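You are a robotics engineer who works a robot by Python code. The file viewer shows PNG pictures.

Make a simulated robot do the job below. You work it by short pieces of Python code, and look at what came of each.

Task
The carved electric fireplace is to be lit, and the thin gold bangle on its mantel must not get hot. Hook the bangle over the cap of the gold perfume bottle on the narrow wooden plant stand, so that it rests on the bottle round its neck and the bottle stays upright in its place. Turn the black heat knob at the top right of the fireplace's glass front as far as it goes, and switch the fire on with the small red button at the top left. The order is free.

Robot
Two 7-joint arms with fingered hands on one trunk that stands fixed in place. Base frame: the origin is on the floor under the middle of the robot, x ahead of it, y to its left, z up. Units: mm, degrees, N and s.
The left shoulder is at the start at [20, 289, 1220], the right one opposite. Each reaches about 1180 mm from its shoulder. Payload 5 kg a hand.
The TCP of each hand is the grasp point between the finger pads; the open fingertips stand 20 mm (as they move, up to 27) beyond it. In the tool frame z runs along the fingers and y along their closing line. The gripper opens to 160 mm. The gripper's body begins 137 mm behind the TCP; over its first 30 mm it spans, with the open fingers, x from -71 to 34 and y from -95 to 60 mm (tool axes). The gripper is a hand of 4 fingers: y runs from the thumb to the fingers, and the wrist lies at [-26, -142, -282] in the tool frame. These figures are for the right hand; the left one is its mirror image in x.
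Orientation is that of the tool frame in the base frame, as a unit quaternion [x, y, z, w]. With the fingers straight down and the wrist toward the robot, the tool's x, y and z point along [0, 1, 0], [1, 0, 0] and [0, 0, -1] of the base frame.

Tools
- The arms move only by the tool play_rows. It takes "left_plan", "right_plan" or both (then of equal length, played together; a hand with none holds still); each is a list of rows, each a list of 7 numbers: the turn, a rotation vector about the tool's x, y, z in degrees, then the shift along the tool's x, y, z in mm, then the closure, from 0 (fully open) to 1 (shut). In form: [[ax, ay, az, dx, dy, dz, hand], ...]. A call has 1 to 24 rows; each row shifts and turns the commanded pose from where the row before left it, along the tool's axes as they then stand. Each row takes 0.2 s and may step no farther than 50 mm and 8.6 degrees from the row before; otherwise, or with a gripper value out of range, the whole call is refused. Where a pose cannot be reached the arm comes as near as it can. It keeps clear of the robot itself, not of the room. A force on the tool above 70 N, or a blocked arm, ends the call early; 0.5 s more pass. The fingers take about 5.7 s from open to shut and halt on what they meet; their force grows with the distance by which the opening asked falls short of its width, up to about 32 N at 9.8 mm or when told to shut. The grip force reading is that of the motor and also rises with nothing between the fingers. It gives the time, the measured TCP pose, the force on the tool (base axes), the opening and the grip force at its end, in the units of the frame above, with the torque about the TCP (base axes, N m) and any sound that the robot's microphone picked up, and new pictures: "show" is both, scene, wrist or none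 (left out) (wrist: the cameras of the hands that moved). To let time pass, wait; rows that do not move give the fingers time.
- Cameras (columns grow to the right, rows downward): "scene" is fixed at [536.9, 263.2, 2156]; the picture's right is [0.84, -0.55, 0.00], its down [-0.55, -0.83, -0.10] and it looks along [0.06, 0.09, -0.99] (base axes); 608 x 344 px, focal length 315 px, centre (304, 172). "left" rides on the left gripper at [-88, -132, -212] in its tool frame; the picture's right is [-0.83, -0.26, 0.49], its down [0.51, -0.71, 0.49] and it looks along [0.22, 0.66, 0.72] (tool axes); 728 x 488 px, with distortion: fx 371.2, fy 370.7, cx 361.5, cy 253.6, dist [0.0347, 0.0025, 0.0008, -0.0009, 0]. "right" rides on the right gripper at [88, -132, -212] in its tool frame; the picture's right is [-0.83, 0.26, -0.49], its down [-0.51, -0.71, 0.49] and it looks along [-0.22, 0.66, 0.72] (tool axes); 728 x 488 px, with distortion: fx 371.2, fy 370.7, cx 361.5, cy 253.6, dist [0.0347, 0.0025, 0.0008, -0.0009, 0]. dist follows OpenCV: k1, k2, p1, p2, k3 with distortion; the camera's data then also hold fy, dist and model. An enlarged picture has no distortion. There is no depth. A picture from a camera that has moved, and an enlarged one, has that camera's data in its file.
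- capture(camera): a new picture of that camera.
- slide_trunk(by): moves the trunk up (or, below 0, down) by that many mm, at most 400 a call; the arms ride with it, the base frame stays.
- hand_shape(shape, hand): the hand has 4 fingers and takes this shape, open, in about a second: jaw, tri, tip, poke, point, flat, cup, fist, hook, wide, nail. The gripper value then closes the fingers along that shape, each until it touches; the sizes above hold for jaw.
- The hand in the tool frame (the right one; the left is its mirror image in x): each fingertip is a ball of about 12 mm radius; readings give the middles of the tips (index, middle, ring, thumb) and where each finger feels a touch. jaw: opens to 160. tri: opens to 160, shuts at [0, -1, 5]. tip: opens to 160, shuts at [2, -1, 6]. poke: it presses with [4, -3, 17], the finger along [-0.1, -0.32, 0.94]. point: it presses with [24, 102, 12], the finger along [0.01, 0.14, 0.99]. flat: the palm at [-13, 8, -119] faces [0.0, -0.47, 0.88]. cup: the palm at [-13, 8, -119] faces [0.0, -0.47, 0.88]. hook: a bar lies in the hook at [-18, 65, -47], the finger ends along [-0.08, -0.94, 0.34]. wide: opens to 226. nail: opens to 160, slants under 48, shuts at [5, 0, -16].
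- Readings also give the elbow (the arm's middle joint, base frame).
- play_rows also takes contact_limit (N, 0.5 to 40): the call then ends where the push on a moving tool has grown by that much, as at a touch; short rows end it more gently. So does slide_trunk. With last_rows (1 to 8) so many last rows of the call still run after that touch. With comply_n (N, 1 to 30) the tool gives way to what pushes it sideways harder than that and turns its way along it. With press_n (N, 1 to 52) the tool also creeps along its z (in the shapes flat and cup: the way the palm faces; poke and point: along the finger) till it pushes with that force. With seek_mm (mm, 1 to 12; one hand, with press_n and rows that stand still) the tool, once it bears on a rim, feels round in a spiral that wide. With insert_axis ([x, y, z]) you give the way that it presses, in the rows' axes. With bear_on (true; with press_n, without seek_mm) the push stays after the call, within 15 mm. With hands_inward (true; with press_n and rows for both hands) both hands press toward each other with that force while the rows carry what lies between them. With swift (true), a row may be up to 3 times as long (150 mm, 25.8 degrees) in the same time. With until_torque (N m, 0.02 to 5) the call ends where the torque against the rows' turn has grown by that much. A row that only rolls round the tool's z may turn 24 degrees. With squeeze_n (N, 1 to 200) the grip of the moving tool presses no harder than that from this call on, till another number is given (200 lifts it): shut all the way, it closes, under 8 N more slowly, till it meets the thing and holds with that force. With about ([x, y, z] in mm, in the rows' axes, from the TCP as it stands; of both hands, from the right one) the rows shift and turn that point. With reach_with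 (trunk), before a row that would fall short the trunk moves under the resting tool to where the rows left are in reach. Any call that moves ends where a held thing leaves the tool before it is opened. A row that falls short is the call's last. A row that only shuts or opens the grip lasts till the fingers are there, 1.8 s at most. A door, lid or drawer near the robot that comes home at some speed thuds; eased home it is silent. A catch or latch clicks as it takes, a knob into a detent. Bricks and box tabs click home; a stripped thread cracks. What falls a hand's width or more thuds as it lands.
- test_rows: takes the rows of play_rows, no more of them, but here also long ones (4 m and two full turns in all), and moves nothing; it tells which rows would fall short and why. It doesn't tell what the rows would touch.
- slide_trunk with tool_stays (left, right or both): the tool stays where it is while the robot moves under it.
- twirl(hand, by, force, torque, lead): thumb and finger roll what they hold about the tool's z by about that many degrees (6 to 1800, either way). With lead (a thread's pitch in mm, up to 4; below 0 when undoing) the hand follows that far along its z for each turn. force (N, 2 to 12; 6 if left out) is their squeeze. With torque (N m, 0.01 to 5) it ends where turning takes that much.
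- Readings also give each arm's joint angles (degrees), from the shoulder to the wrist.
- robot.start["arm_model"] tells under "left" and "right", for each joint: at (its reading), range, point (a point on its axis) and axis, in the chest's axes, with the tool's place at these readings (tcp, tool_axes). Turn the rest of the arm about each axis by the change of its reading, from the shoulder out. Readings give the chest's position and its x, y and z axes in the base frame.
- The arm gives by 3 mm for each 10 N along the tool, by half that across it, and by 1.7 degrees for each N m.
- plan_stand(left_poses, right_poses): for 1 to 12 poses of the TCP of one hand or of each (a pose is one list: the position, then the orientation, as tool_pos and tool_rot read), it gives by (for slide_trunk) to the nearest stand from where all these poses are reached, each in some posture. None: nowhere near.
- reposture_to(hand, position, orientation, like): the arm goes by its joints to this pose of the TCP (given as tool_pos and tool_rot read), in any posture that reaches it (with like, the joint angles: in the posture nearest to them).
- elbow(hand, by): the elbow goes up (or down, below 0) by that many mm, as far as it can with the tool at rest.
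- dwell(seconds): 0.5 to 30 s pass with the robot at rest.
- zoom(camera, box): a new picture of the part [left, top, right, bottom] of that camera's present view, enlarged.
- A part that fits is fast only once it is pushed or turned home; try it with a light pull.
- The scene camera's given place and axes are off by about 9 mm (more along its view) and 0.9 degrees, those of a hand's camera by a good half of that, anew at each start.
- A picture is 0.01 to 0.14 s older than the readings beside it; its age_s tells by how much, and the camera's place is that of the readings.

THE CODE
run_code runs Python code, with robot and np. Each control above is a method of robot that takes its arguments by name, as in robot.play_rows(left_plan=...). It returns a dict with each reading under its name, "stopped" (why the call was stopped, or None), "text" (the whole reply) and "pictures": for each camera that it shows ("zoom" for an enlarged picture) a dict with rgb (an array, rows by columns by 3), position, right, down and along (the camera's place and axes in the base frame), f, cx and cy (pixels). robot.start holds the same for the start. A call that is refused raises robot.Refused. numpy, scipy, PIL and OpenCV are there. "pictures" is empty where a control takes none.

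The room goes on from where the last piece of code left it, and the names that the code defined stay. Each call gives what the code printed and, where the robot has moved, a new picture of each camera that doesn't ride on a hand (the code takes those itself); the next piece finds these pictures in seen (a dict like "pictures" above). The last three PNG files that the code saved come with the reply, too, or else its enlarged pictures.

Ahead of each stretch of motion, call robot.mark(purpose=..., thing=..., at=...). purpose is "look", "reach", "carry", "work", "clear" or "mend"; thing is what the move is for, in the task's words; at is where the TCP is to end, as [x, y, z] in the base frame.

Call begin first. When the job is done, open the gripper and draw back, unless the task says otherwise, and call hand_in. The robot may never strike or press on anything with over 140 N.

Request:
begin()

```text
The code runs in /workdir/runs/start0.
time: 0.0
left_tool_pos: [436.6, 542.3, 1442.0]
left_tool_rot: [0.707, 0.707, -0.001, 0.0]
left_ft_force: [0.0, 0.2, -0.5]
left_moment: [0.0, -0.01, 0.01]
left_width: 159.6
left_grip_force: 0.1
left_shape: jaw
left_fingertips: [[-10.8, 91.2, 4.7], [19.0, 91.5, 5.5], [48.4, 92.8, 0.0], [0.4, -93.7, 3.0]]
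left_joint angles: [156.7, -18.8, -84.5, 94.4, -118.0, 92.2, 105.3]
left_elbow: [195.2, 176.5, 1620.1]
right_tool_pos: [508.3, 9.9, 1360.2]
right_tool_rot: [0.707, 0.708, -0.002, 0.0]
right_ft_force: [0.3, 0.1, -0.6]
right_moment: [0.01, 0.0, -0.02]
right_width: 159.4
right_grip_force: 0.0
right_shape: jaw
right_fingertips: [[11.1, 90.7, 5.6], [-19.5, 91.7, 5.9], [-48.4, 92.9, 0.6], [0.6, -93.0, 2.6]]
right_joint angles: [154.7, 19.3, 74.0, 99.9, 114.7, 80.1, -105.2]
right_elbow: [211.2, -406.0, 1609.3]
trunk travel left (down, up): [-222.0, 468.0]
chest position: [5.5, 1.3, 1218.9]
chest axes: [[1.0, 0.0, -0.0051], [0.0, 1.0, -0.0014], [0.0051, 0.0014, 1.0]]
at 0 s; pictures: scene
```

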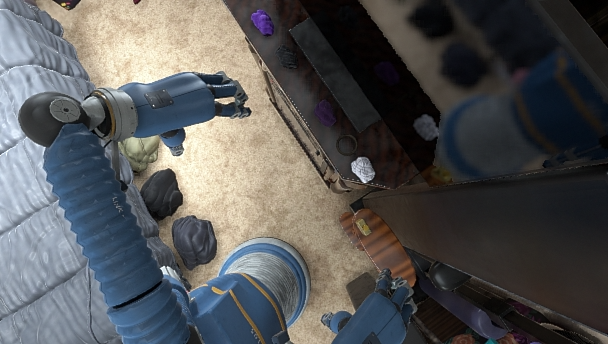

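```python
from PIL import Image
import json
print({k:v for k,v in robot.start.items() if k not in ('pictures','text')})
def save(p,name,scale=1):
    im=Image.fromarray(np.asarray(p['rgb']).astype('uint8'))
    if scale!=1: im=im.resize((int(im.width*scale),int(im.height*scale)),Image.LANCZOS)
    im.save(name)
S=robot.start['pictures']['scene']
print({k:v for k,v in S.items() if k!='rgb'})
save(S,'s.png',2.5)
L0=robot.capture(camera='left')['pictures']['left']
R0=robot.capture(camera='right')['pictures']['right']
print({k:v for k,v in L0.items() if k!='rgb'})
print({k:v for k,v in R0.items() if k!='rgb'})
save(L0,'l.png',1.5);save(R0,'r.png',1.5)
```

```text
{'stopped': None, 'time': 0.0, 'left_tool_pos': [436.6, 542.3, 1442.0], 'left_tool_rot': [0.707, 0.707, -0.001, 0.0], 'left_ft_force': [0.0, 0.2, -0.5], 'left_moment': [0.0, -0.01, 0.01], 'left_width': 159.6, 'left_grip_force': 0.1, 'left_shape': 'jaw', 'left_fingertips': [[-10.8, 91.2, 4.7], [19.0, 91.5, 5.5], [48.4, 92.8, 0.0], [0.4, -93.7, 3.0]], 'left_joint angles': [156.7, -18.8, -84.5, 94.4, -118.0, 92.2, 105.3], 'left_elbow': [195.2, 176.5, 1620.1], 'right_tool_pos': [508.3, 9.9, 1360.2], 'right_tool_rot': [0.707, 0.708, -0.002, 0.0], 'right_ft_force': [0.3, 0.1, -0.6], 'right_moment': [0.01, 0.0, -0.02], 'right_width': 159.4, 'right_grip_force': 0.0, 'right_shape': 'jaw', 'right_fingertips': [[11.1, 90.7, 5.6], [-19.5, 91.7, 5.9], [-48.4, 92.9, 0.6], [0.6, -93.0, 2.6]], 'right_joint angles': [154.7, 19.3, 74.0, 99.9, 114.7, 80.1, -105.2], 'right_elbow': [211.2, -406.0, 1609.3], 'trunk travel left (down, up)': [-222.0, 468.0], 'chest position': [5.5, 1.3, 1218.9], 'chest axes': [[1.0, 0.0, -0.0051], [0.0, 1.0, -0.0014], [0.0051, 0.0014, 1.0]], 'arm_model': {'left': {'at': [156.66, -18.83, -84.47, 94.35, -118.01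, 92.19, 105.28], 'range': [[-66.0, 170.0], [-23.0, 147.0], [-147.0, 147.0], [2.0, 144.0], [-164.0, 164.0], [-115.0, 115.0], [-172.0, 172.0]], 'point': [[13.8, 206.5, 1.3], [13.8, 287.3, 1.4], [63.5, 243.8, 118.2], [186.9, 175.1, 399.7], [224.8, 293.6, 455.8], [277.0, 564.1, 509.8], [310.5, 564.2, 466.2]], 'axis': [[0.0, -1.0, -0.0014], [-0.9202, -0.0006, 0.3915], [-0.3706, 0.3239, -0.8705], [-0.9037, 0.0906, 0.4184], [-0.1857, -0.9636, -0.1924], [-0.765, 0.2646, -0.5871], [-0.6091, -0.0014, 0.7931]], 'slides': [False, False, False, False, False, False, False], 'tcp': [422.0, 538.2, 229.1], 'tool_axes': [[0.0001, 1.0, 0.0018], [1.0, -0.0001, 0.0092], [0.0092, 0.0018, -1.0]]}, 'right': {'at': [154.69, 19.3, 73.98, 99.89, 114.71, 80.09, -105.24], 'range': [[-66.0, 170.0], [-23.0, 147.0], [-147.0, 147.0], [2.0, 144.0], [-164.0, 164.0], [-115.0, 115.0], [-172.0, 172.0]], 'point': [[13.8, -210.0, 0.7], [13.8, -290.8, 0.6], [67.3, -335.3, 115.2], [205.6, -407.8, 388.8], [262.5, -288.1, 422.0], [349.5, -21.4, 428.5], [383.0, -21.3, 384.9]], 'axis': [[0.0, -1.0, -0.0014], [0.9062, 0.0006, -0.4229], [0.3992, -0.3317, 0.8548], [-0.8324, 0.2598, 0.4895], [0.3101, 0.9504, 0.0231], [-0.7652, 0.2639, -0.5872], [0.6091, 0.0015, -0.7931]], 'slides': [False, False, False, False, False, False, False], 'tcp': [494.6, 5.6, 147.9], 'tool_axes': [[0.0, 1.0, 0.0019], [1.0, 0.0, 0.0092], [0.0092, 0.0019, -1.0]]}}}
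{'position': array([ 536.9,  263.2, 2156. ]), 'right': array([ 0.8351, -0.5501,  0.    ]), 'down': array([-0.5472, -0.8308, -0.102 ]), 'along': array([ 0.0561,  0.0852, -0.9948]), 'f': 314.9, 'cx': 304.0, 'cy': 172.0, 'age_s': 0.052}
{'position': array([ 306.2,  454.9, 1654.5]), 'right': array([-0.2593, -0.8348, -0.4856]), 'down': array([-0.7096,  0.5058, -0.4905]), 'along': array([ 0.6552,  0.2174, -0.7235]), 'f': 371.2, 'cx': 361.5, 'cy': 253.6, 'fy': 370.7, 'dist': array([ 0.0347,  0.0025,  0.0008, -0.0009,  0.    ]), 'model': 'radial', 'age_s': 0.029}
{'position': array([ 377.9,   97. , 1574.1]), 'right': array([ 0.2586, -0.8345,  0.4867]), 'down': array([-0.7103, -0.5056, -0.4897]), 'along': array([ 0.6547, -0.2191, -0.7235]), 'f': 371.2, 'cx': 361.5, 'cy': 253.6, 'fy': 370.7, 'dist': array([ 0.0347,  0.0025,  0.0008, -0.0009,  0.    ]), 'model': 'radial', 'age_s': 0.021}
at 0 s; pictures: s.png, l.png, r.png
```

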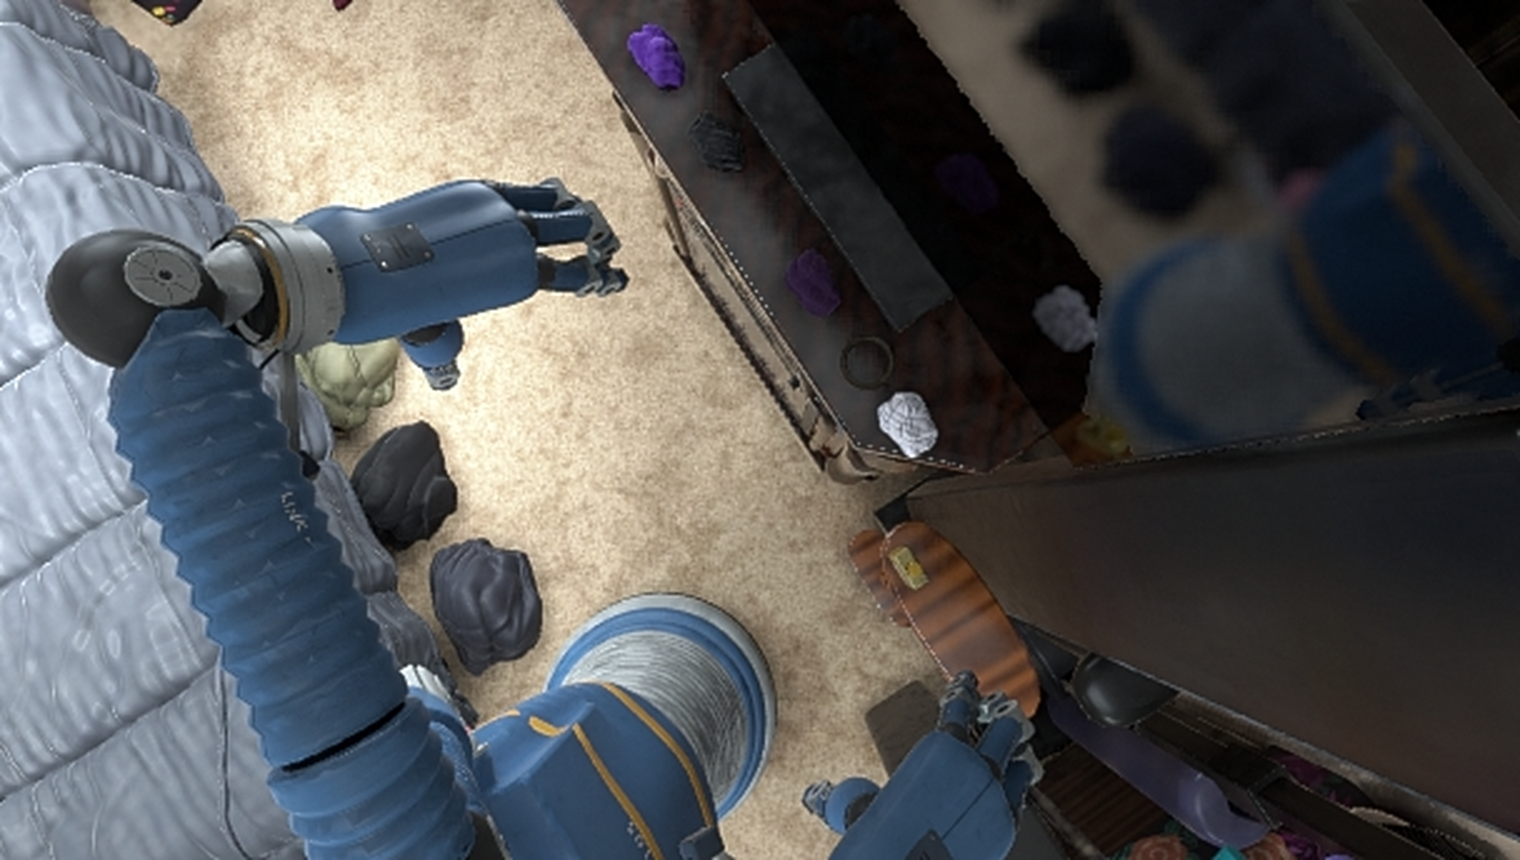

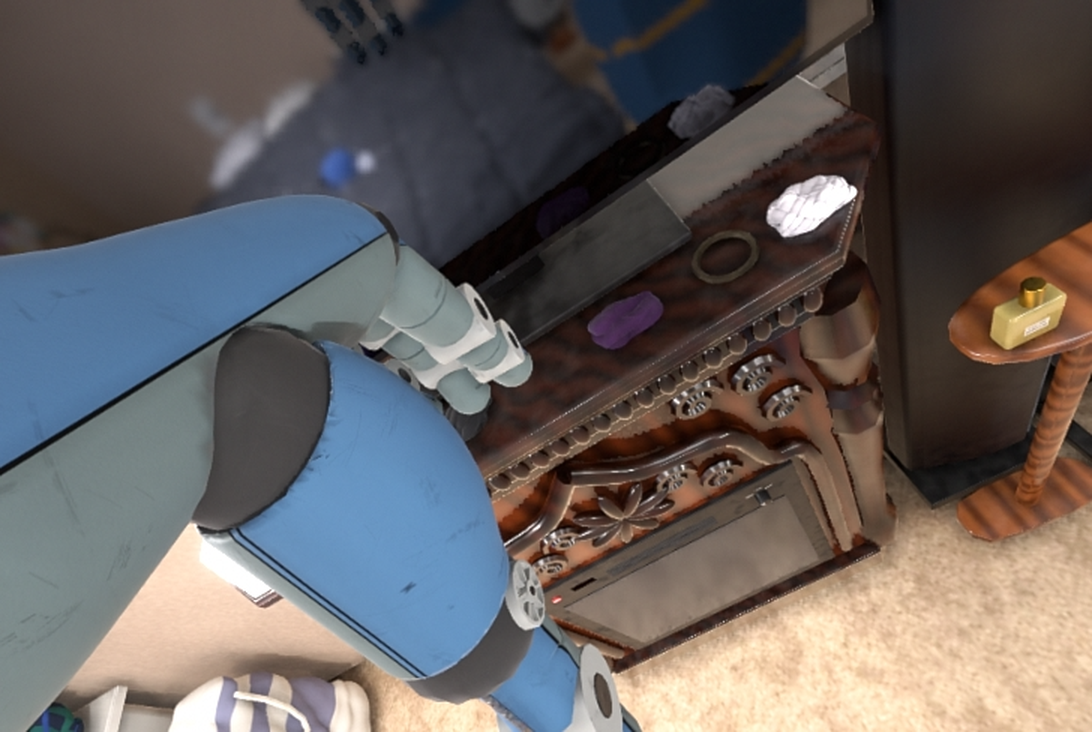

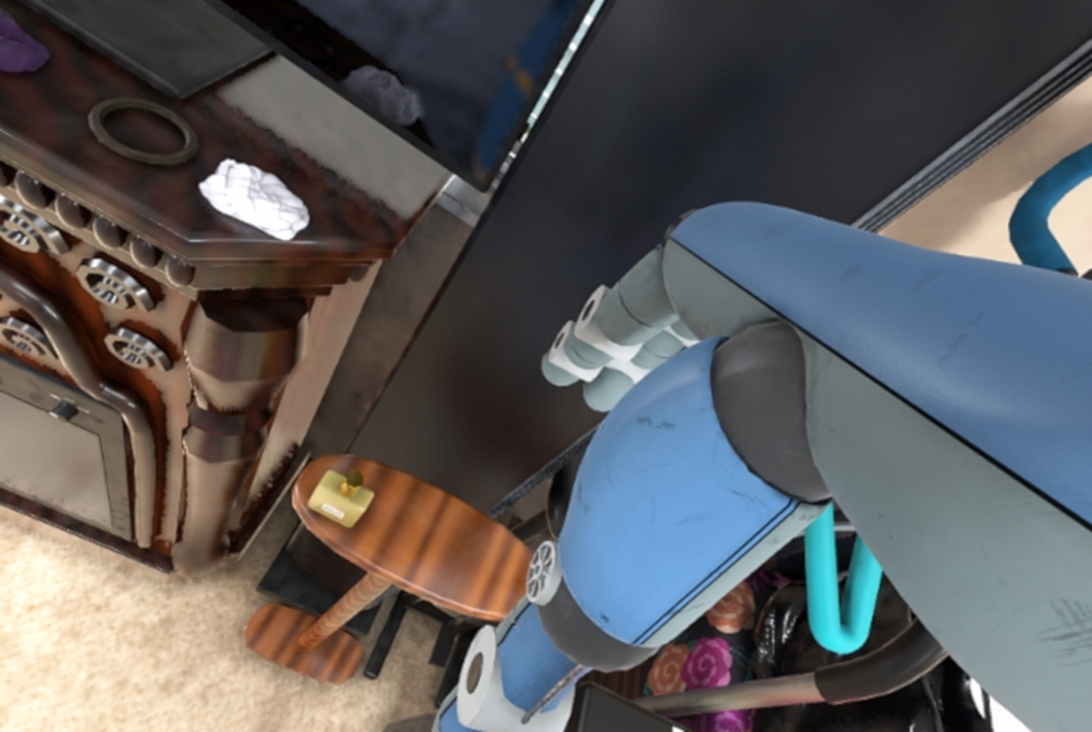

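```python
def zoom(cam,box,name=None):
    r=robot.zoom(camera=cam,box=[int(b) for b in box])
    p=r['pictures']['zoom']
    if name: save(p,name)
    print(name,np.asarray(p['rgb']).shape,{k:v for k,v in p.items() if k!='rgb'})
    return p
Lb=zoom('left',[440,130,530,210],'a.png')
Rb=zoom('right',[40,40,150,130],'b.png')
Sb=zoom('scene',[310,110,390,190],'c.png')
```

```text
a.png (485, 728, 3) {'position': array([ 306.2,  454.9, 1654.5]), 'right': array([-0.2593, -0.8348, -0.4856]), 'down': array([-0.7096,  0.5058, -0.4905]), 'along': array([ 0.6552,  0.2174, -0.7235]), 'f': 2255.0, 'cx': -382.1, 'cy': 748.9, 'age_s': 0.029}
b.png (485, 728, 3) {'position': array([ 377.9,   97. , 1574.1]), 'right': array([ 0.2586, -0.8345,  0.4867]), 'down': array([-0.7103, -0.5056, -0.4897]), 'along': array([ 0.6547, -0.2191, -0.7235]), 'f': 2025.3, 'cx': 1777.7, 'cy': 1141.8, 'age_s': 0.021}
c.png (344, 608, 3) {'position': array([ 536.9,  263.2, 2156. ]), 'right': array([ 0.8351, -0.5501,  0.    ]), 'down': array([-0.5472, -0.8308, -0.102 ]), 'along': array([ 0.0561,  0.0852, -0.9948]), 'f': 1354.2, 'cx': 106.2, 'cy': 266.6, 'age_s': 0.052}
at 0 s; pictures: a.png, b.png, c.png
```

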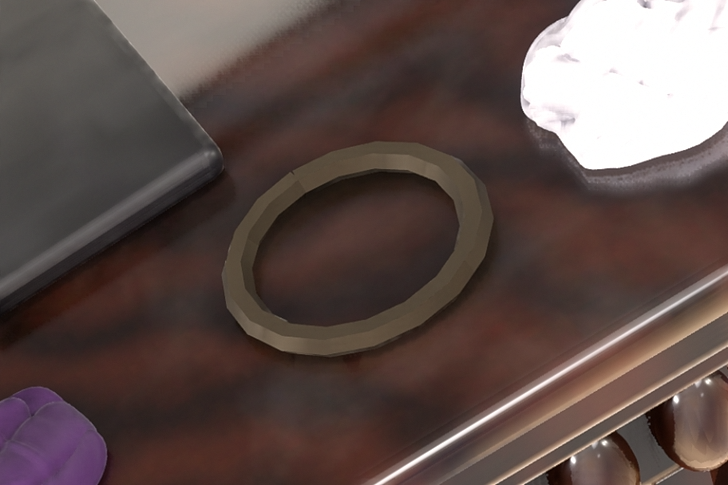

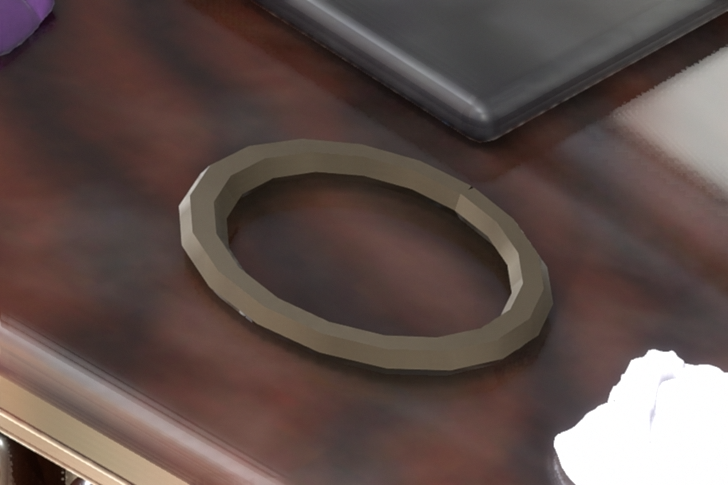

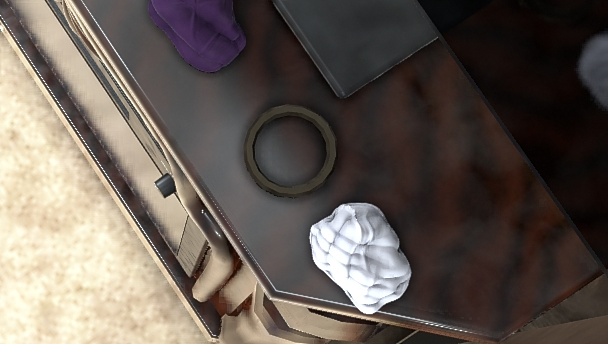

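```python
import cv2
def ray(p,u,v):
    fx=p['f'];fy=p.get('fy',fx)
    if 'dist' in p and p['dist'] is not None:
        K=np.array([[fx,0,p['cx']],[0,fy,p['cy']],[0,0,1.]])
        x,y=cv2.undistortPoints(np.array([[[u,v]]],float),K,np.array(p['dist'],float))[0,0]
    else: x=(u-p['cx'])/fx;y=(v-p['cy'])/fy
    d=np.array(p['right'])*x+np.array(p['down'])*y+np.array(p['along'])
    return np.array(p['position'],float),d/np.linalg.norm(d)
def tri(*obs):
    A=np.zeros((3,3));b=np.zeros(3);rs=[]
    for p,u,v in obs:
        o,d=ray(p,u,v);M=np.eye(3)-np.outer(d,d);A+=M;b+=M@o;rs.append((o,M))
    X=np.linalg.solve(A,b)
    return X.round(1),[round(float(np.linalg.norm(M@(X-o))),1) for o,M in rs]
def onplane(p,u,v,val,ax=2):
    o,d=ray(p,u,v);return (o+d*(val-o[ax])/d[ax]).round(1)
def proj(p,X):
    X=np.atleast_2d(np.array(X,float))-np.array(p['position'])
    c=np.stack([X@np.array(p['right']),X@np.array(p['down']),X@np.array(p['along'])],1)
    fx=p['f'];fy=p.get('fy',fx)
    K=np.array([[fx,0,p['cx']],[0,fy,p['cy']],[0,0,1.]])
    d=np.array(p['dist'],float) if 'dist' in p else np.zeros(5)
    return cv2.projectPoints(c,np.zeros(3),np.zeros(3),K,d)[0][:,0]
print('bangle',tri((Lb,358,248),(Rb,366,254),(Sb,291,150)),tri((Lb,358,248),(Rb,366,254)))
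print('seam',tri((Lb,293,173),(Rb,470,188)))
print('tv corner',tri((Lb,221,175),(Rb,488,141),(Sb,341,98)),tri((Lb,221,175),(Rb,488,141)))
Lp=zoom('left',[640,170,727,245],'a.png')
Rp=zoom('right',[185,295,270,365],'b.png')
Sp=zoom('scene',[335,200,395,257],'c.png')
```

```text
bangle (array([ 742. ,  352.9, 1190.5]), [0.9, 11.9, 12.3]) (array([ 728.9,  356.2, 1200.2]), [3.3, 3.3])
seam (array([ 763.6,  356.9, 1200.9]), [3.8, 3.8])
tv corner (array([ 797.5,  365.7, 1185.9]), [3.0, 9.9, 11.6]) (array([ 788.3,  369.9, 1192.1]), [3.0, 3.0])
a.png (485, 728, 3) {'position': array([ 306.2,  454.9, 1654.5]), 'right': array([-0.2593, -0.8348, -0.4856]), 'down': array([-0.7096,  0.5058, -0.4905]), 'along': array([ 0.6552,  0.2174, -0.7235]), 'f': 2446.6, 'cx': -1705.0, 'cy': 542.2, 'age_s': 0.029}
b.png (485, 728, 3) {'position': array([ 377.9,   97. , 1574.1]), 'right': array([ 0.2586, -0.8345,  0.4867]), 'down': array([-0.7103, -0.5056, -0.4897]), 'along': array([ 0.6547, -0.2191, -0.7235]), 'f': 2579.4, 'cx': 1287.1, 'cy': -285.2, 'age_s': 0.021}
c.png (344, 608, 3) {'position': array([ 536.9,  263.2, 2156. ]), 'right': array([ 0.8351, -0.5501,  0.    ]), 'down': array([-0.5472, -0.8308, -0.102 ]), 'along': array([ 0.0561,  0.0852, -0.9948]), 'f': 1900.7, 'cx': -64.1, 'cy': -169.0, 'age_s': 0.052}
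at 0 s; pictures: a.png, b.png, c.png
```

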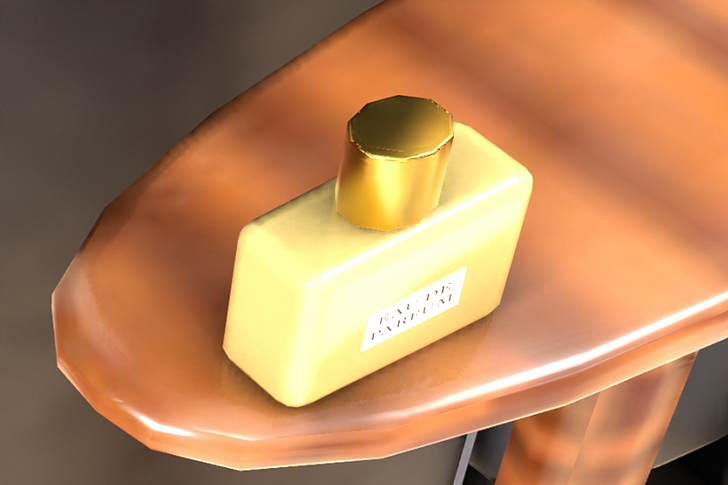

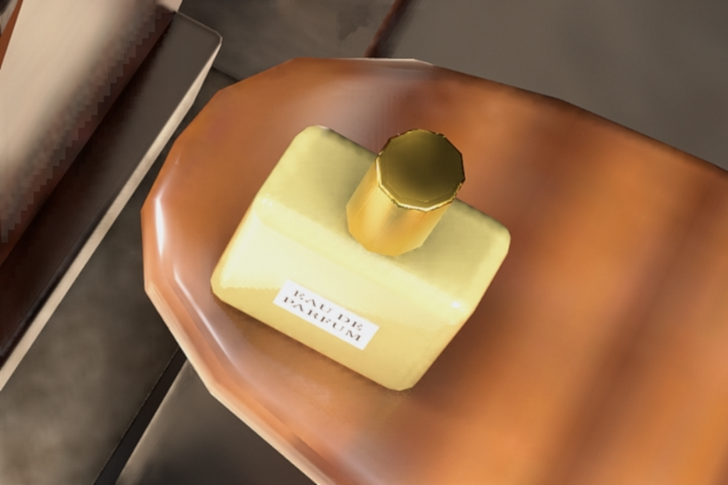

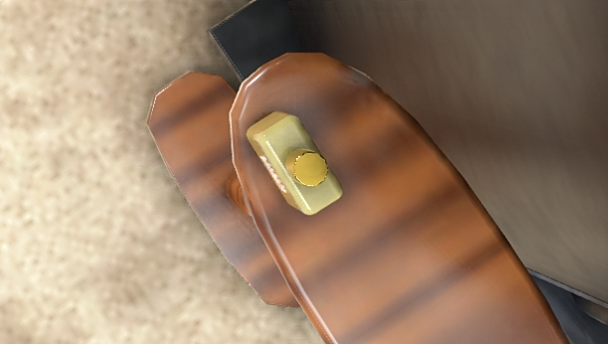

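```python
print('cap',tri((Lp,401,126),(Rp,420,168),(Sp,310,168)),tri((Lp,401,126),(Rp,420,168)))
print('label TL',tri((Lp,369,316),(Rp,287,280)),'label BR',tri((Lp,459,304),(Rp,362,349)))
print('bottom FL',tri((Lp,293,406),(Rp,213,292)),'bottom FR',tri((Lp,498,308),(Rp,403,390)))
Lk=zoom('left',[470,295,550,365],'a.png')
Rk=zoom('right',[0,240,90,310],'b.png')
Lr=zoom('left',[335,365,415,430],'c.png')
```

```text
cap (array([674.4,  67.8, 947.6]), [4.6, 15.4, 12.2]) (array([653.7,  80.7, 979.4]), [4.6, 4.6])
label TL (array([638.4,  93.5, 920.7]), [4.7, 4.7]) label BR (array([636.9,  68.5, 905.2]), [4.4, 4.4])
bottom FL (array([641.5, 107.8, 884.2]), [4.8, 4.8]) bottom FR (array([639.1,  53.3, 886.6]), [4.3, 4.3])
a.png (485, 728, 3) {'position': array([ 306.2,  454.9, 1654.5]), 'right': array([-0.2593, -0.8348, -0.4856]), 'down': array([-0.7096,  0.5058, -0.4905]), 'along': array([ 0.6552,  0.2174, -0.7235]), 'f': 2579.4, 'cx': -660.6, 'cy': -285.2, 'age_s': 0.029}
b.png (485, 728, 3) {'position': array([ 377.9,   97. , 1574.1]), 'right': array([ 0.2586, -0.8345,  0.4867]), 'down': array([-0.7103, -0.5056, -0.4897]), 'along': array([ 0.6547, -0.2191, -0.7235]), 'f': 2622.6, 'cx': 2536.6, 'cy': 95.4, 'age_s': 0.021}
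c.png (485, 728, 3) {'position': array([ 306.2,  454.9, 1654.5]), 'right': array([-0.2593, -0.8348, -0.4856]), 'down': array([-0.7096,  0.5058, -0.4905]), 'along': array([ 0.6552,  0.2174, -0.7235]), 'f': 2815.0, 'cx': 261.8, 'cy': -842.7, 'age_s': 0.029}
at 0 s; pictures: a.png, b.png, c.png
```

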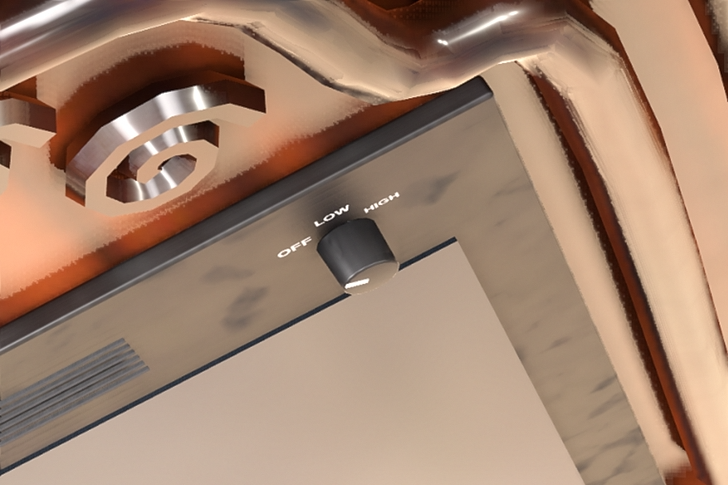

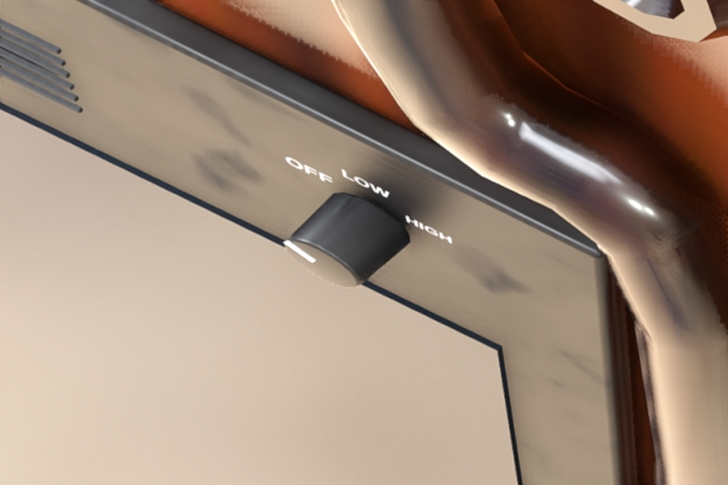

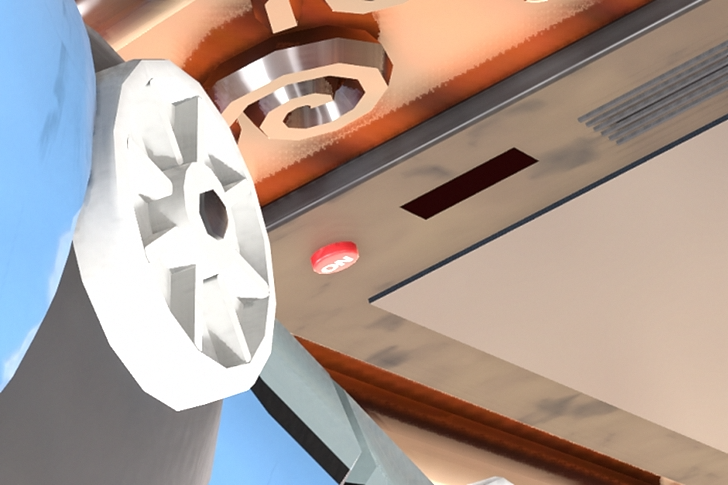

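```python
print('knob face',tri((Lk,371,277),(Rk,323,263),(Sb,160,188)),tri((Lk,371,277),(Rk,323,263)))
print('mark outer',tri((Lk,346,286),(Rk,286,242)),'mark inner',tri((Lk,368,281),(Rk,314,260)))
print('glass TR',tri((Lk,456,239),(Rk,499,349)))
print('vent BR',tri((Lk,149,368),(Rk,81,111)),'vent TR',tri((Lk,125,339),(Rk,60,49)))
print('LOW',tri((Lk,331,215),(Rk,366,184)),'OFF',tri((Lk,294,247),(Rk,308,170)),'HIGH',tri((Lk,382,202),(Rk,429,229)))
Sf=zoom('scene',[235,30,345,130],'a.png')
Sg=zoom('scene',[200,0,440,200],'b.png')
Lf=zoom('left',[340,240,600,460],'c.png')
```

```text
knob face (array([706.4, 448.7, 632.6]), [4.2, 18.9, 21.7]) (array([683.8, 448.6, 671.3]), [2.9, 2.9])
mark outer (array([683.1, 458. , 676.2]), [3.0, 3.0]) mark inner (array([682.8, 450.3, 672.7]), [2.7, 2.7])
glass TR (array([701. , 413.3, 621.3]), [3.6, 3.6])
vent BR (array([702.8, 539.1, 641.2]), [2.5, 2.5]) vent TR (array([703.3, 539.1, 677. ]), [2.1, 2.1])
LOW (array([703.5, 449.3, 690.4]), [3.2, 3.2]) OFF (array([703. , 466.9, 680.9]), [3.1, 3.1]) HIGH (array([702.7, 431. , 682.2]), [3.2, 3.2])
a.png (344, 608, 3) {'position': array([ 536.9,  263.2, 2156. ]), 'right': array([ 0.8351, -0.5501,  0.    ]), 'down': array([-0.5472, -0.8308, -0.102 ]), 'along': array([ 0.0561,  0.0852, -0.9948]), 'f': 1083.4, 'cx': 352.2, 'cy': 488.5, 'age_s': 0.052}
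b.png (344, 608, 3) {'position': array([ 536.9,  263.2, 2156. ]), 'right': array([ 0.8351, -0.5501,  0.    ]), 'down': array([-0.5472, -0.8308, -0.102 ]), 'along': array([ 0.0561,  0.0852, -0.9948]), 'f': 541.7, 'cx': 276.5, 'cy': 295.8, 'age_s': 0.052}
c.png (485, 728, 3) {'position': array([ 306.2,  454.9, 1654.5]), 'right': array([-0.2593, -0.8348, -0.4856]), 'down': array([-0.7096,  0.5058, -0.4905]), 'along': array([ 0.6552,  0.2174, -0.7235]), 'f': 827.3, 'cx': 125.4, 'cy': 30.2, 'age_s': 0.029}
at 0 s; pictures: a.png, b.png, c.png
```

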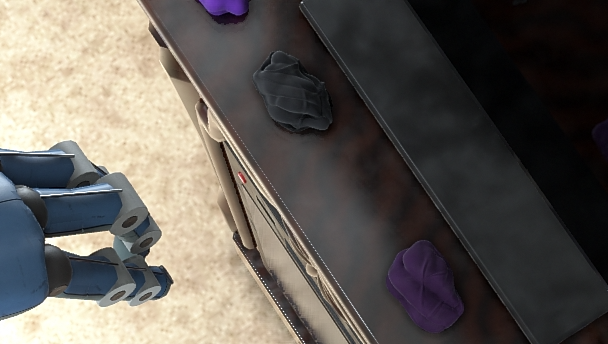

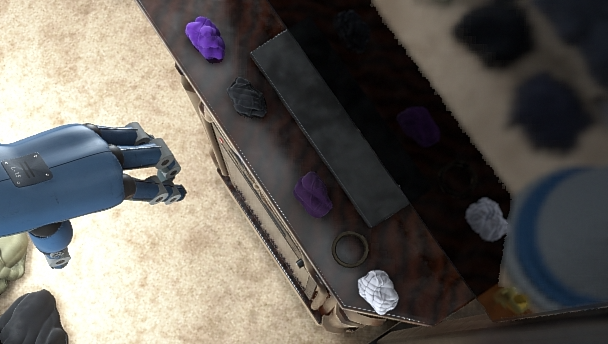

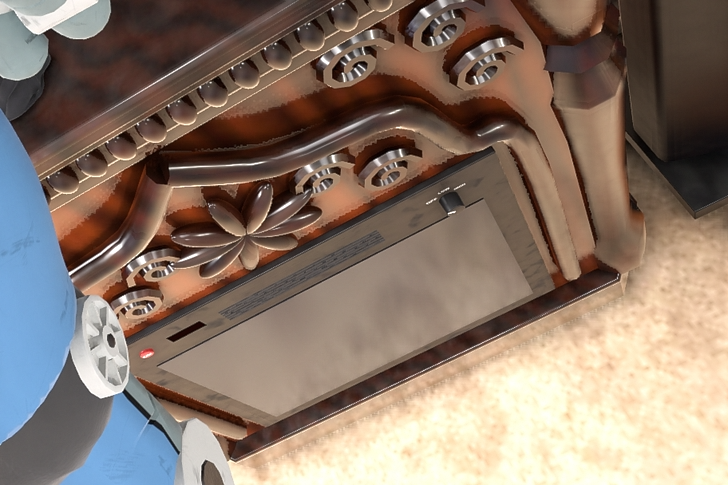

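```python
from scipy.spatial.transform import Rotation as Rot
from PIL import ImageDraw
st=dict(robot.start)
def pose(s,h): return np.array(s[h+'_tool_pos'],float),Rot.from_quat(s[h+'_tool_rot']).as_matrix()
def tips(s,h):
    p,R=pose(s,h);return p+np.array(s[h+'_fingertips'])@R.T
def overlay(p,name,balls=[],pts=[],scale=2,r=12):
    im=Image.fromarray(np.asarray(p['rgb']).astype('uint8'));im=im.resize((int(im.width*scale),int(im.height*scale)),Image.LANCZOS)
    d=ImageDraw.Draw(im)
    for X in balls:
        u,v=proj(p,X)[0]*scale;dist=(X-p['position'])@p['along'];rr=r*p['f']/dist*scale
        d.ellipse([u-rr,v-rr,u+rr,v+rr],outline=(255,0,0));d.ellipse([u-2,v-2,u+2,v+2],fill=(255,0,0))
    for X in pts:
        u,v=proj(p,X)[0]*scale;d.ellipse([u-1.5,v-1.5,u+1.5,v+1.5],fill=(0,255,0))
    im.save(name)
Rt=zoom('right',[330,170,480,290]);overlay(Rt,'a.png',tips(st,'right')[:3],scale=1)
Lt=zoom('left',[240,170,390,290]);overlay(Lt,'b.png',tips(st,'left')[:3],scale=1)
St=zoom('scene',[300,255,440,343]);overlay(St,'c.png',tips(st,'right'),scale=1.5)
```

```text
None (485, 728, 3) {'position': array([ 377.9,   97. , 1574.1]), 'right': array([ 0.2586, -0.8345,  0.4867]), 'down': array([-0.7103, -0.5056, -0.4897]), 'along': array([ 0.6547, -0.2191, -0.7235]), 'f': 1501.3, 'cx': 188.5, 'cy': 338.0, 'age_s': 0.021}
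None (485, 728, 3) {'position': array([ 306.2,  454.9, 1654.5]), 'right': array([-0.2593, -0.8348, -0.4856]), 'down': array([-0.7096,  0.5058, -0.4905]), 'along': array([ 0.6552,  0.2174, -0.7235]), 'f': 1501.3, 'cx': 550.8, 'cy': 338.0, 'age_s': 0.029}
None (344, 608, 3) {'position': array([ 536.9,  263.2, 2156. ]), 'right': array([ 0.8351, -0.5501,  0.    ]), 'down': array([-0.5472, -0.8308, -0.102 ]), 'along': array([ 0.0561,  0.0852, -0.9948]), 'f': 1231.1, 'cx': 46.0, 'cy': -324.5, 'age_s': 0.052}
at 0 s; pictures: a.png, b.png, c.png
```

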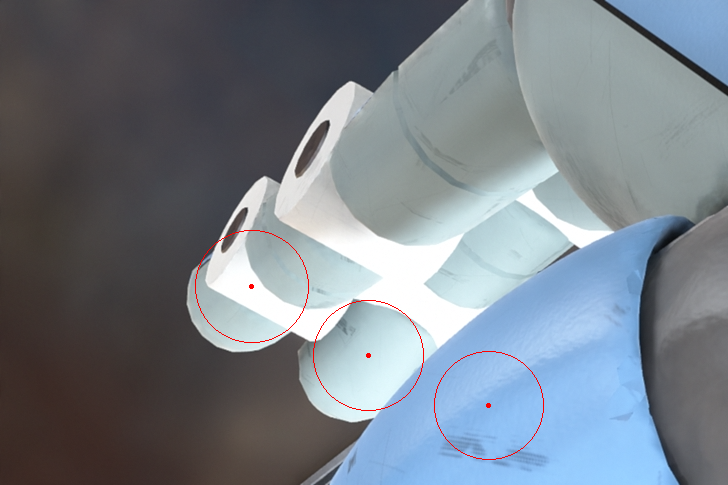

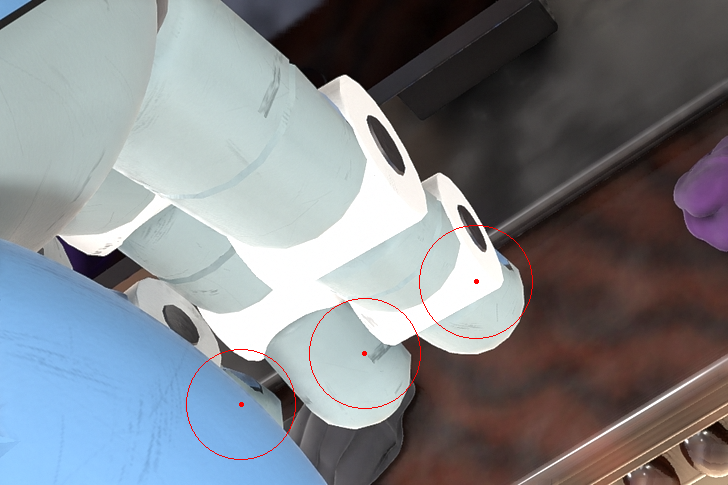

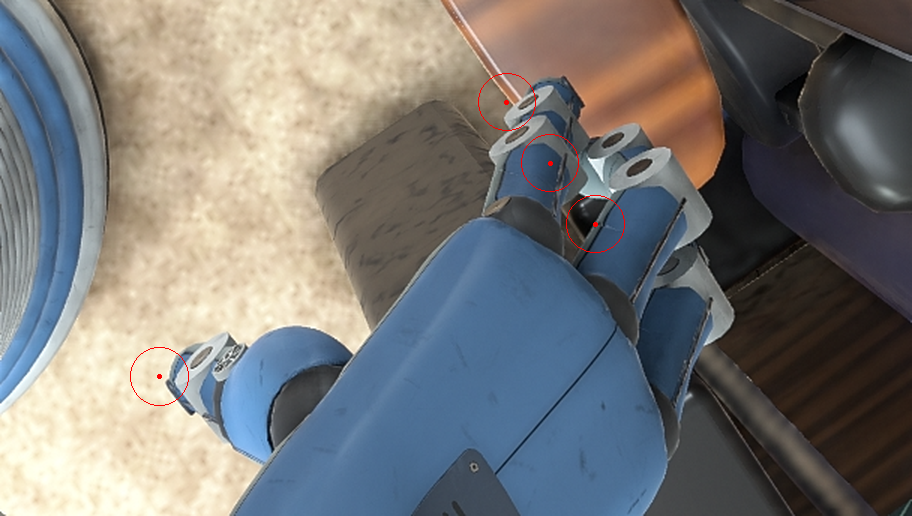

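```python
from scipy.optimize import least_squares
def corr(p,e):
    q=dict(p);B=np.stack([p['right'],p['down'],p['along']],1)
    q['position']=np.array(p['position'])+B@e[:3]
    B2=B@Rot.from_rotvec(np.radians(e[3:6])).as_matrix()
    q['right'],q['down'],q['along']=B2[:,0],B2[:,1],B2[:,2];return q
OBS={
'bangle':[('l',Lb,358,248),('r',Rb,366,254),('s',Sb,291,150)],
'seam':[('l',Lb,293,173),('r',Rb,470,188)],
'tvc':[('l',Lb,221,175),('r',Rb,488,141),('s',Sb,341,98)],
'cap':[('l',Lp,401,126),('r',Rp,420,168),('s',Sp,310,168)],
'labTL':[('l',Lp,369,316),('r',Rp,287,280)],
'labBR':[('l',Lp,459,304),('r',Rp,362,349)],
'labBL':[('l',Lp,360,352),('r',Rp,273,303)],
'labTR':[('l',Lp,467,266),('r',Rp,379,325)],
'knob':[('l',Lk,371,277),('r',Rk,323,263),('s',Sb,160,190)],
'marko':[('l',Lk,346,286),('r',Rk,286,242)],
'glassTR':[('l',Lk,456,239),('r',Rk,499,349)],
'ventBR':[('l',Lk,149,368),('r',Rk,81,111)],
'ventTR':[('l',Lk,125,339),('r',Rk,60,49)],
'LOW':[('l',Lk,331,215),('r',Rk,366,184)],
'OFF':[('l',Lk,294,247),('r',Rk,308,170)],
'HIGH':[('l',Lk,382,202),('r',Rk,429,229)],
'button':[('l',Lr,336,263),('s',Sf,242,179)],
}
KNOWN=[('r',Rt,243,296,tips(st,'right')[0],7),('r',Rt,354,366,tips(st,'right')[1],7),
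       ('l',Lt,468,298,tips(st,'left')[0],7),('l',Lt,355,372,tips(st,'left')[1],7),
       ('s',St,197/1.5,378/1.5,tips(st,'right')[3],8),('s',St,555/1.5,106/1.5,tips(st,'right')[0],8)]
CONS=[('button','glassTR',0,-5,4)]  # a,b,axis,offset,sigma
def BA(verbose=True):
    names=list(OBS);X0=[tri(*[(p,u,v) for c,p,u,v in OBS[n]])[0] for n in names]
    idx={'l':0,'r':6,'s':12}
    def res(x):
        r=[]
        for c,(a,b) in {'l':(3,.3),'r':(3,.3),'s':(7,.55)}.items():
            e=x[idx[c]:idx[c]+6];r+=list(e[:3]/a)+list(e[3:]/b)
        P={n:x[18+3*i:21+3*i] for i,n in enumerate(names)}
        for n in names:
            for c,p,u,v in OBS[n]:
                r+=list((proj(corr(p,x[idx[c]:idx[c]+6]),P[n])[0]-[u,v])/max(1.5,p['f']*0.001))
        for c,p,u,v,X,s in KNOWN: r+=list((proj(corr(p,x[idx[c]:idx[c]+6]),X)[0]-[u,v])/s)
        for a,b,ax,off,s in CONS: r.append((P[a][ax]-(P[b][ax] if b else 0)-off)/s)
        return np.array(r)
    sol=least_squares(res,np.concatenate([np.zeros(18),np.ravel(X0)]))
    C=np.linalg.inv(sol.jac.T@sol.jac);sd=np.sqrt(np.diag(C))
    E={c:sol.x[i:i+6] for c,i in idx.items()};P={n:sol.x[18+3*i:21+3*i] for i,n in enumerate(names)}
    if verbose:
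        print('cost',sol.cost,{c:e.round(2) for c,e in E.items()})
        for i,n in enumerate(names): print(n,P[n].round(1),sd[18+3*i:21+3*i].round(1))
    return E,P
E,P=BA()
```

```text
cost 17.68670349969016 {'l': array([ 1.79, -1.63,  3.42,  0.13,  0.06,  0.64]), 'r': array([ 1.72, -0.87, -2.11,  0.4 ,  0.13, -0.01]), 's': array([ 0.51, -0.46, -8.07,  0.02, -1.42,  0.09])}
bangle [ 726.5  355.  1205.4] [3.1 1.4 3.6]
seam [ 759.7  355.1 1207. ] [3.4 1.4 3.6]
tvc [ 782.6  367.4 1199.8] [3.5 1.5 3.8]
cap [656.5  80.2 975.6] [3.5 1.9 6.6]
labTL [641.6  93.1 916. ] [3.6 2.1 7.5]
labBR [640.4  67.7 899.6] [3.7 2.3 7.9]
labBL [642.   93.  897.3] [3.6 2.1 7.8]
labTR [640.9  67.8 917.6] [3.6 2.2 7.7]
knob [687.2 449.6 672.5] [ 4.8  2.9 11.5]
marko [686.2 458.9 677.9] [ 4.8  3.  11.4]
glassTR [704.9 414.7 620.9] [ 5.2  2.8 12.7]
ventBR [705.8 539.5 644.7] [ 5.3  3.9 12.5]
ventTR [706.  539.1 681.2] [ 5.1  3.7 11.7]
LOW [706.2 450.  692.9] [ 4.9  2.9 11.2]
OFF [705.8 467.5 683.7] [ 5.   3.1 11.4]
HIGH [705.6 431.8 684.2] [ 4.9  2.8 11.3]
button [702.3 871.  673.3] [ 6.   8.1 14.5]
at 0 s; pictures: none, as the robot has not moved
```

```python
cL=lambda p:corr(p,E['l']);cR=lambda p:corr(p,E['r']);cS=lambda p:corr(p,E['s'])
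# torus fit from silhouettes
outR=[(179,207),(206,168),(250,146),(305,139),(365,146),(421,164),(470,188),(512,222),(545,266),(553,305),(538,335),(497,360),(447,371),(387,368),(320,352),(252,321),(207,287),(183,245)]
inR=[(228,222),(240,198),(273,179),(317,172),(367,176),(415,191),(457,214),(490,241),(508,268),(511,297),(503,316),(473,332),(430,338),(380,334),(329,321),(281,298),(246,271),(229,245)]
outL=[(222,270),(234,233),(258,199),(293,172),(333,152),(376,142),(418,143),(459,158),(484,184),(494,218),(484,258),(456,297),(416,328),(372,348),(328,356),(285,352),(247,334),(226,306)]
inL=[(253,272),(260,241),(279,215),(307,192),(340,177),(375,170),(408,171),(436,181),(453,201),(459,226),(454,250),(436,276),(407,301),(368,319),(329,327),(295,324),(270,314),(257,296)]
th=np.linspace(0,2*np.pi,720,endpoint=False)
def tor_res(x,sets):
    c=x[:3];Rr,r=x[3:5];C=c+Rr*np.stack([np.cos(th),np.sin(th),0*th],1);out=[]
    for p,pts in sets:
        for u,v in pts:
            o,d=ray(p,u,v);W=C-o;out.append(np.min(np.linalg.norm(W-np.outer(W@d,d),axis=1))-r)
    return out
sol=least_squares(tor_res,[726.5,355,1205,32,4],args=([(cR(Rb),outR+inR),(cL(Lb),outL+inL)],))
print(sol.x.round(2),np.std(sol.fun))
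zm=sol.x[2]-sol.x[4]
print('white cloth',[onplane(cS(Sb),u,v,zm+10) for u,v in [(311,230),(340,205),(372,205),(410,275),(370,312)]])
print('purple',[onplane(cS(Sb),u,v,zm+10) for u,v in [(213,72),(245,42),(190,65)]])
print('tv foot',[onplane(cS(Sb),u,v,zm+8) for u,v in [(341,98),(272,0),(440,36)]])
print('tv bottom edge', [ray(cS(Sb),u,v)[1].round(3) for u,v in [(440,36),(607,268)]])
print('mantel edge',[onplane(cS(Sb),u,v,zm) for u,v in [(75,0),(272,298),(500,342),(607,268)]])
# intersect planes of TV bottom edge seen by two cameras
def plane(p,a,b):
    o,d1=ray(p,*a);_,d2=ray(p,*b);n=np.cross(d1,d2);n/=np.linalg.norm(n);return n,n@o
def line_at(pl1,pl2,val,ax):
    e=np.zeros(3);e[ax]=1;return np.linalg.solve(np.array([pl1[0],pl2[0],e]),[pl1[1],pl2[1],val]).round(0)
p1=plane(cS(Sb),(440,36),(607,268));p2=plane(cR(R0),(275/1.5,55/1.5),(480/1.5,190/1.5))
print('tv edge',line_at(p1,p2,350,1),line_at(p1,p2,200,1))
print('tv right edge',[onplane(cR(R0),u/1.5,v/1.5,865,0) for u,v in [(487,190),(595,0)]],[onplane(cS(S),u/2.5,v/2.5,865,0) for u,v in [(1520,200),(1330,0)]])
zoom('scene',[330,140,608,343],'a.png');zoom('right',[130,0,560,460],'b.png');zoom('left',[480,0,727,380],'c.png');
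```

```text
[ 728.81  355.09 1203.9    29.9     3.58] 0.4773193634443286
white cloth [array([ 706.5,  299.5, 1210.3]), array([ 733.6,  303. , 1210.3]), array([ 752.4,  290.5, 1210.3]), array([ 746.4,  234.8, 1210.3]), array([ 708.3,  228.7, 1210.3])]
purple [array([ 712.3,  432.7, 1210.3]), array([ 743.6,  438.2, 1210.3]), array([ 701.4,  446.1, 1210.3])]
tv foot [array([ 778.2,  366.5, 1208.3]), array([ 777.5,  453.6, 1208.3]), array([ 862.7,  364.8, 1208.3])]
tv bottom edge [array([ 0.321,  0.101, -0.942]), array([ 0.323, -0.098, -0.941])]
mantel edge [array([ 660.2,  534.9, 1200.3]), array([ 657.7,  274.8, 1200.3]), array([ 774.3,  160.5, 1200.3]), array([ 867.4,  162. , 1200.3])]
tv edge [ 851.  350. 1243.] [ 851.  200. 1247.]
tv right edge [array([ 865. ,  117.6, 1243.7]), array([ 865. ,  115.9, 1434.1])] [array([ 865. ,  200.9, 1840.7]), array([ 865. ,  316.6, 1830.4])]
a.png (344, 608, 3) {'position': array([ 536.9,  263.2, 2156. ]), 'right': array([ 0.8351, -0.5501,  0.    ]), 'down': array([-0.5472, -0.8308, -0.102 ]), 'along': array([ 0.0561,  0.0852, -0.9948]), 'f': 533.7, 'cx': 92.8, 'cy': 54.2, 'age_s': 0.052}
b.png (485, 728, 3) {'position': array([ 377.9,   97. , 1574.1]), 'right': array([ 0.2586, -0.8345,  0.4867]), 'down': array([-0.7103, -0.5056, -0.4897]), 'along': array([ 0.6547, -0.2191, -0.7235]), 'f': 396.5, 'cx': 380.6, 'cy': 267.2, 'age_s': 0.021}
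c.png (485, 728, 3) {'position': array([ 306.2,  454.9, 1654.5]), 'right': array([-0.2593, -0.8348, -0.4856]), 'down': array([-0.7096,  0.5058, -0.4905]), 'along': array([ 0.6552,  0.2174, -0.7235]), 'f': 480.2, 'cx': 242.0, 'cy': 322.7, 'age_s': 0.029}
at 0 s; pictures: a.png, b.png, c.png
```

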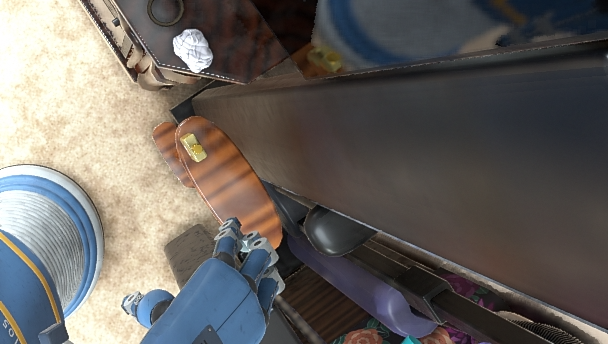

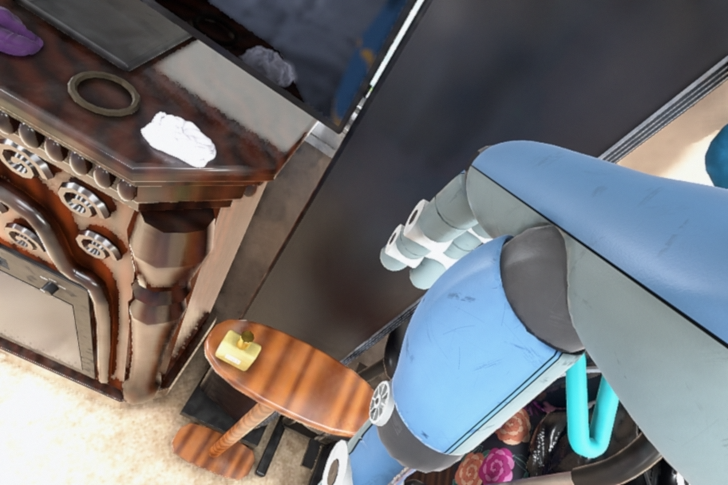

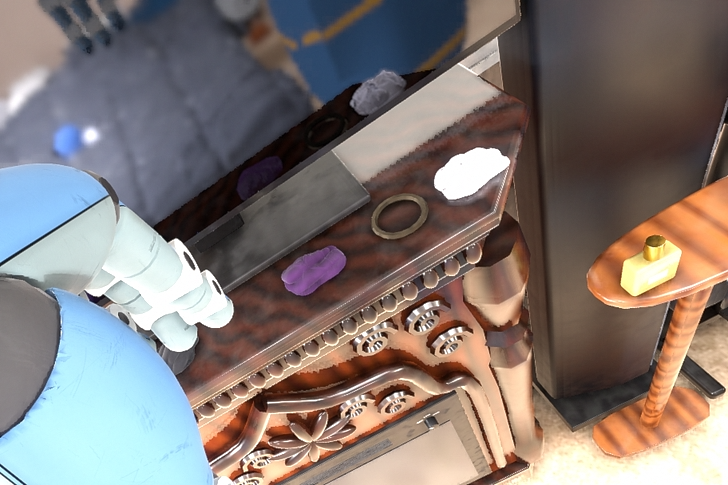

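```python
from scipy.spatial.transform import Slerp
from scipy.interpolate import CubicSpline, PchipInterpolator
Rdown=np.array([[0,1,0],[1,0,0],[0,0,-1.]])
def Rz(a): return Rot.from_euler('z',a,degrees=True).as_matrix()
def Rx(a): return Rot.from_euler('x',a,degrees=True).as_matrix()
def Ry(a): return Rot.from_euler('y',a,degrees=True).as_matrix()
def to_rows(p0,R0_,poses,grips):
    rows=[];p,R=p0,R0_
    for (q,Q),g in zip(poses,grips):
        rows.append(list(np.degrees(Rot.from_matrix(R.T@Q).as_rotvec()))+list(R.T@(q-p))+[float(g)]);p,R=q,Q
    return [[float(round(v,4)) for v in r] for r in rows]
def path(wps,n,ease=True):
    Pp=np.array([w[0] for w in wps],float);Rs=Rot.from_matrix(np.array([w[1] for w in wps]))
    seg=[max(np.linalg.norm(Pp[i+1]-Pp[i]),np.degrees((Rs[i].inv()*Rs[i+1]).magnitude())*5.8,1e-3) for i in range(len(wps)-1)]
    s=np.concatenate([[0],np.cumsum(seg)]);s/=s[-1]
    if ease:
        k=np.arange(n)+.5;ramp=max(1,min(4,n/3));v=np.minimum(1,np.minimum(k,n-k)/ramp+.1);t=np.cumsum(v)/v.sum()
    else: t=np.arange(1,n+1)/n
    t=np.clip(t,0,1);f=PchipInterpolator(s,Pp);sl=Slerp(s,Rs)
    return [(f(x),sl(x).as_matrix()) for x in t]
def mx(rows):
    a=np.array(rows);return np.linalg.norm(a[:,:3],axis=1).max().round(1),np.linalg.norm(a[:,3:6],axis=1).max().round(1)
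def rep(r):
    global st
    st.update({k:v for k,v in r.items() if k not in('pictures','text')});print(r['text']);return r
B=np.array([728.8,355.1,1203.9]);CAP=P['cap'].copy()
Rg=Rz(-30)@Rdown
p0,R0m=pose(st,'left')
wp=[(B+[0,0,70],Rg),(B+[0,0,22],Rg),(B+[0,0,70],Rg),(np.array([620,260,1250.]),Rg),(CAP+[0,0,60],Rg),(CAP+[0,0,-10],Rg)]
r=robot.test_rows(left_plan=to_rows(p0,R0m,wp,[.5]*6));print(r)
# dark panel behind the stand
p1=plane(cS(S),(915/2.5,492/2.5),(1515/2.5,412/2.5));p2=plane(cR(R0),(345/1.5,452/1.5),(612/1.5,0))
p3=plane(cL(L0),(915/1.5,465/1.5),(878/1.5,20/1.5))
for z in (200,1000,1400): print(line_at(p1,p2,z,2),line_at(p2,p3,z,2),line_at(p1,p3,z,2))
print('stand',[onplane(cS(Sp),u,v,882) for u,v in [(232,110),(285,53),(350,66),(420,130),(520,270),(325,340)]])
print('bottle',tri((cL(Lp),293,406),(cR(Rp),213,292)),tri((cL(Lp),304,285),(cR(Rp),259,197)),tri((cL(Lp),531,178),(cR(Rp),466,311)),tri((cL(Lp),243,228),(cR(Rp),311,127)))
print('cap dia',np.linalg.norm(onplane(cR(Rp),378,160,975.6)-onplane(cR(Rp),464,177,975.6)))
```

```text
{'stopped': None, 'text': 'every row is in reach\nleft fingertips at the last pose, as now bent (base frame): [[729.0, 24.0, 962.0], [745.0, 50.0, 961.0], [760.0, 74.0, 967.0], [575.0, 126.0, 964.0]]', 'every row is in reach': '', 'left fingertips at the last pose, as now bent (base frame)': [[729.0, 24.0, 962.0], [745.0, 50.0, 961.0], [760.0, 74.0, 967.0], [575.0, 126.0, 964.0]], 'pictures': {}}
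[860. 109. 200.] [818. 108. 200.] [663. 205. 200.]
[ 863.  107. 1000.] [ 848.  106. 1000.] [ 791.  141. 1000.]
[ 865.  105. 1400.] [ 863.  105. 1400.] [ 856.  110. 1400.]
stand [array([644.9, 125.6, 882. ]), array([695.6, 137.5, 882. ]), array([726.7, 106.7, 882. ]), array([741.4,  46.6, 882. ]), array([744.1, -64. , 882. ]), array([611.7, -31.5, 882. ])]
bottle (array([644.8, 107.6, 879.4]), [0.4, 0.4]) (array([646.9, 109.2, 940.9]), [0.2, 0.2]) (array([644.5,  51.9, 940. ]), [0.5, 0.5]) (array([669.4, 107.6, 941.2]), [0.7, 0.7])
cap dia 20.5572371684524
at 0 s; pictures: scene
```

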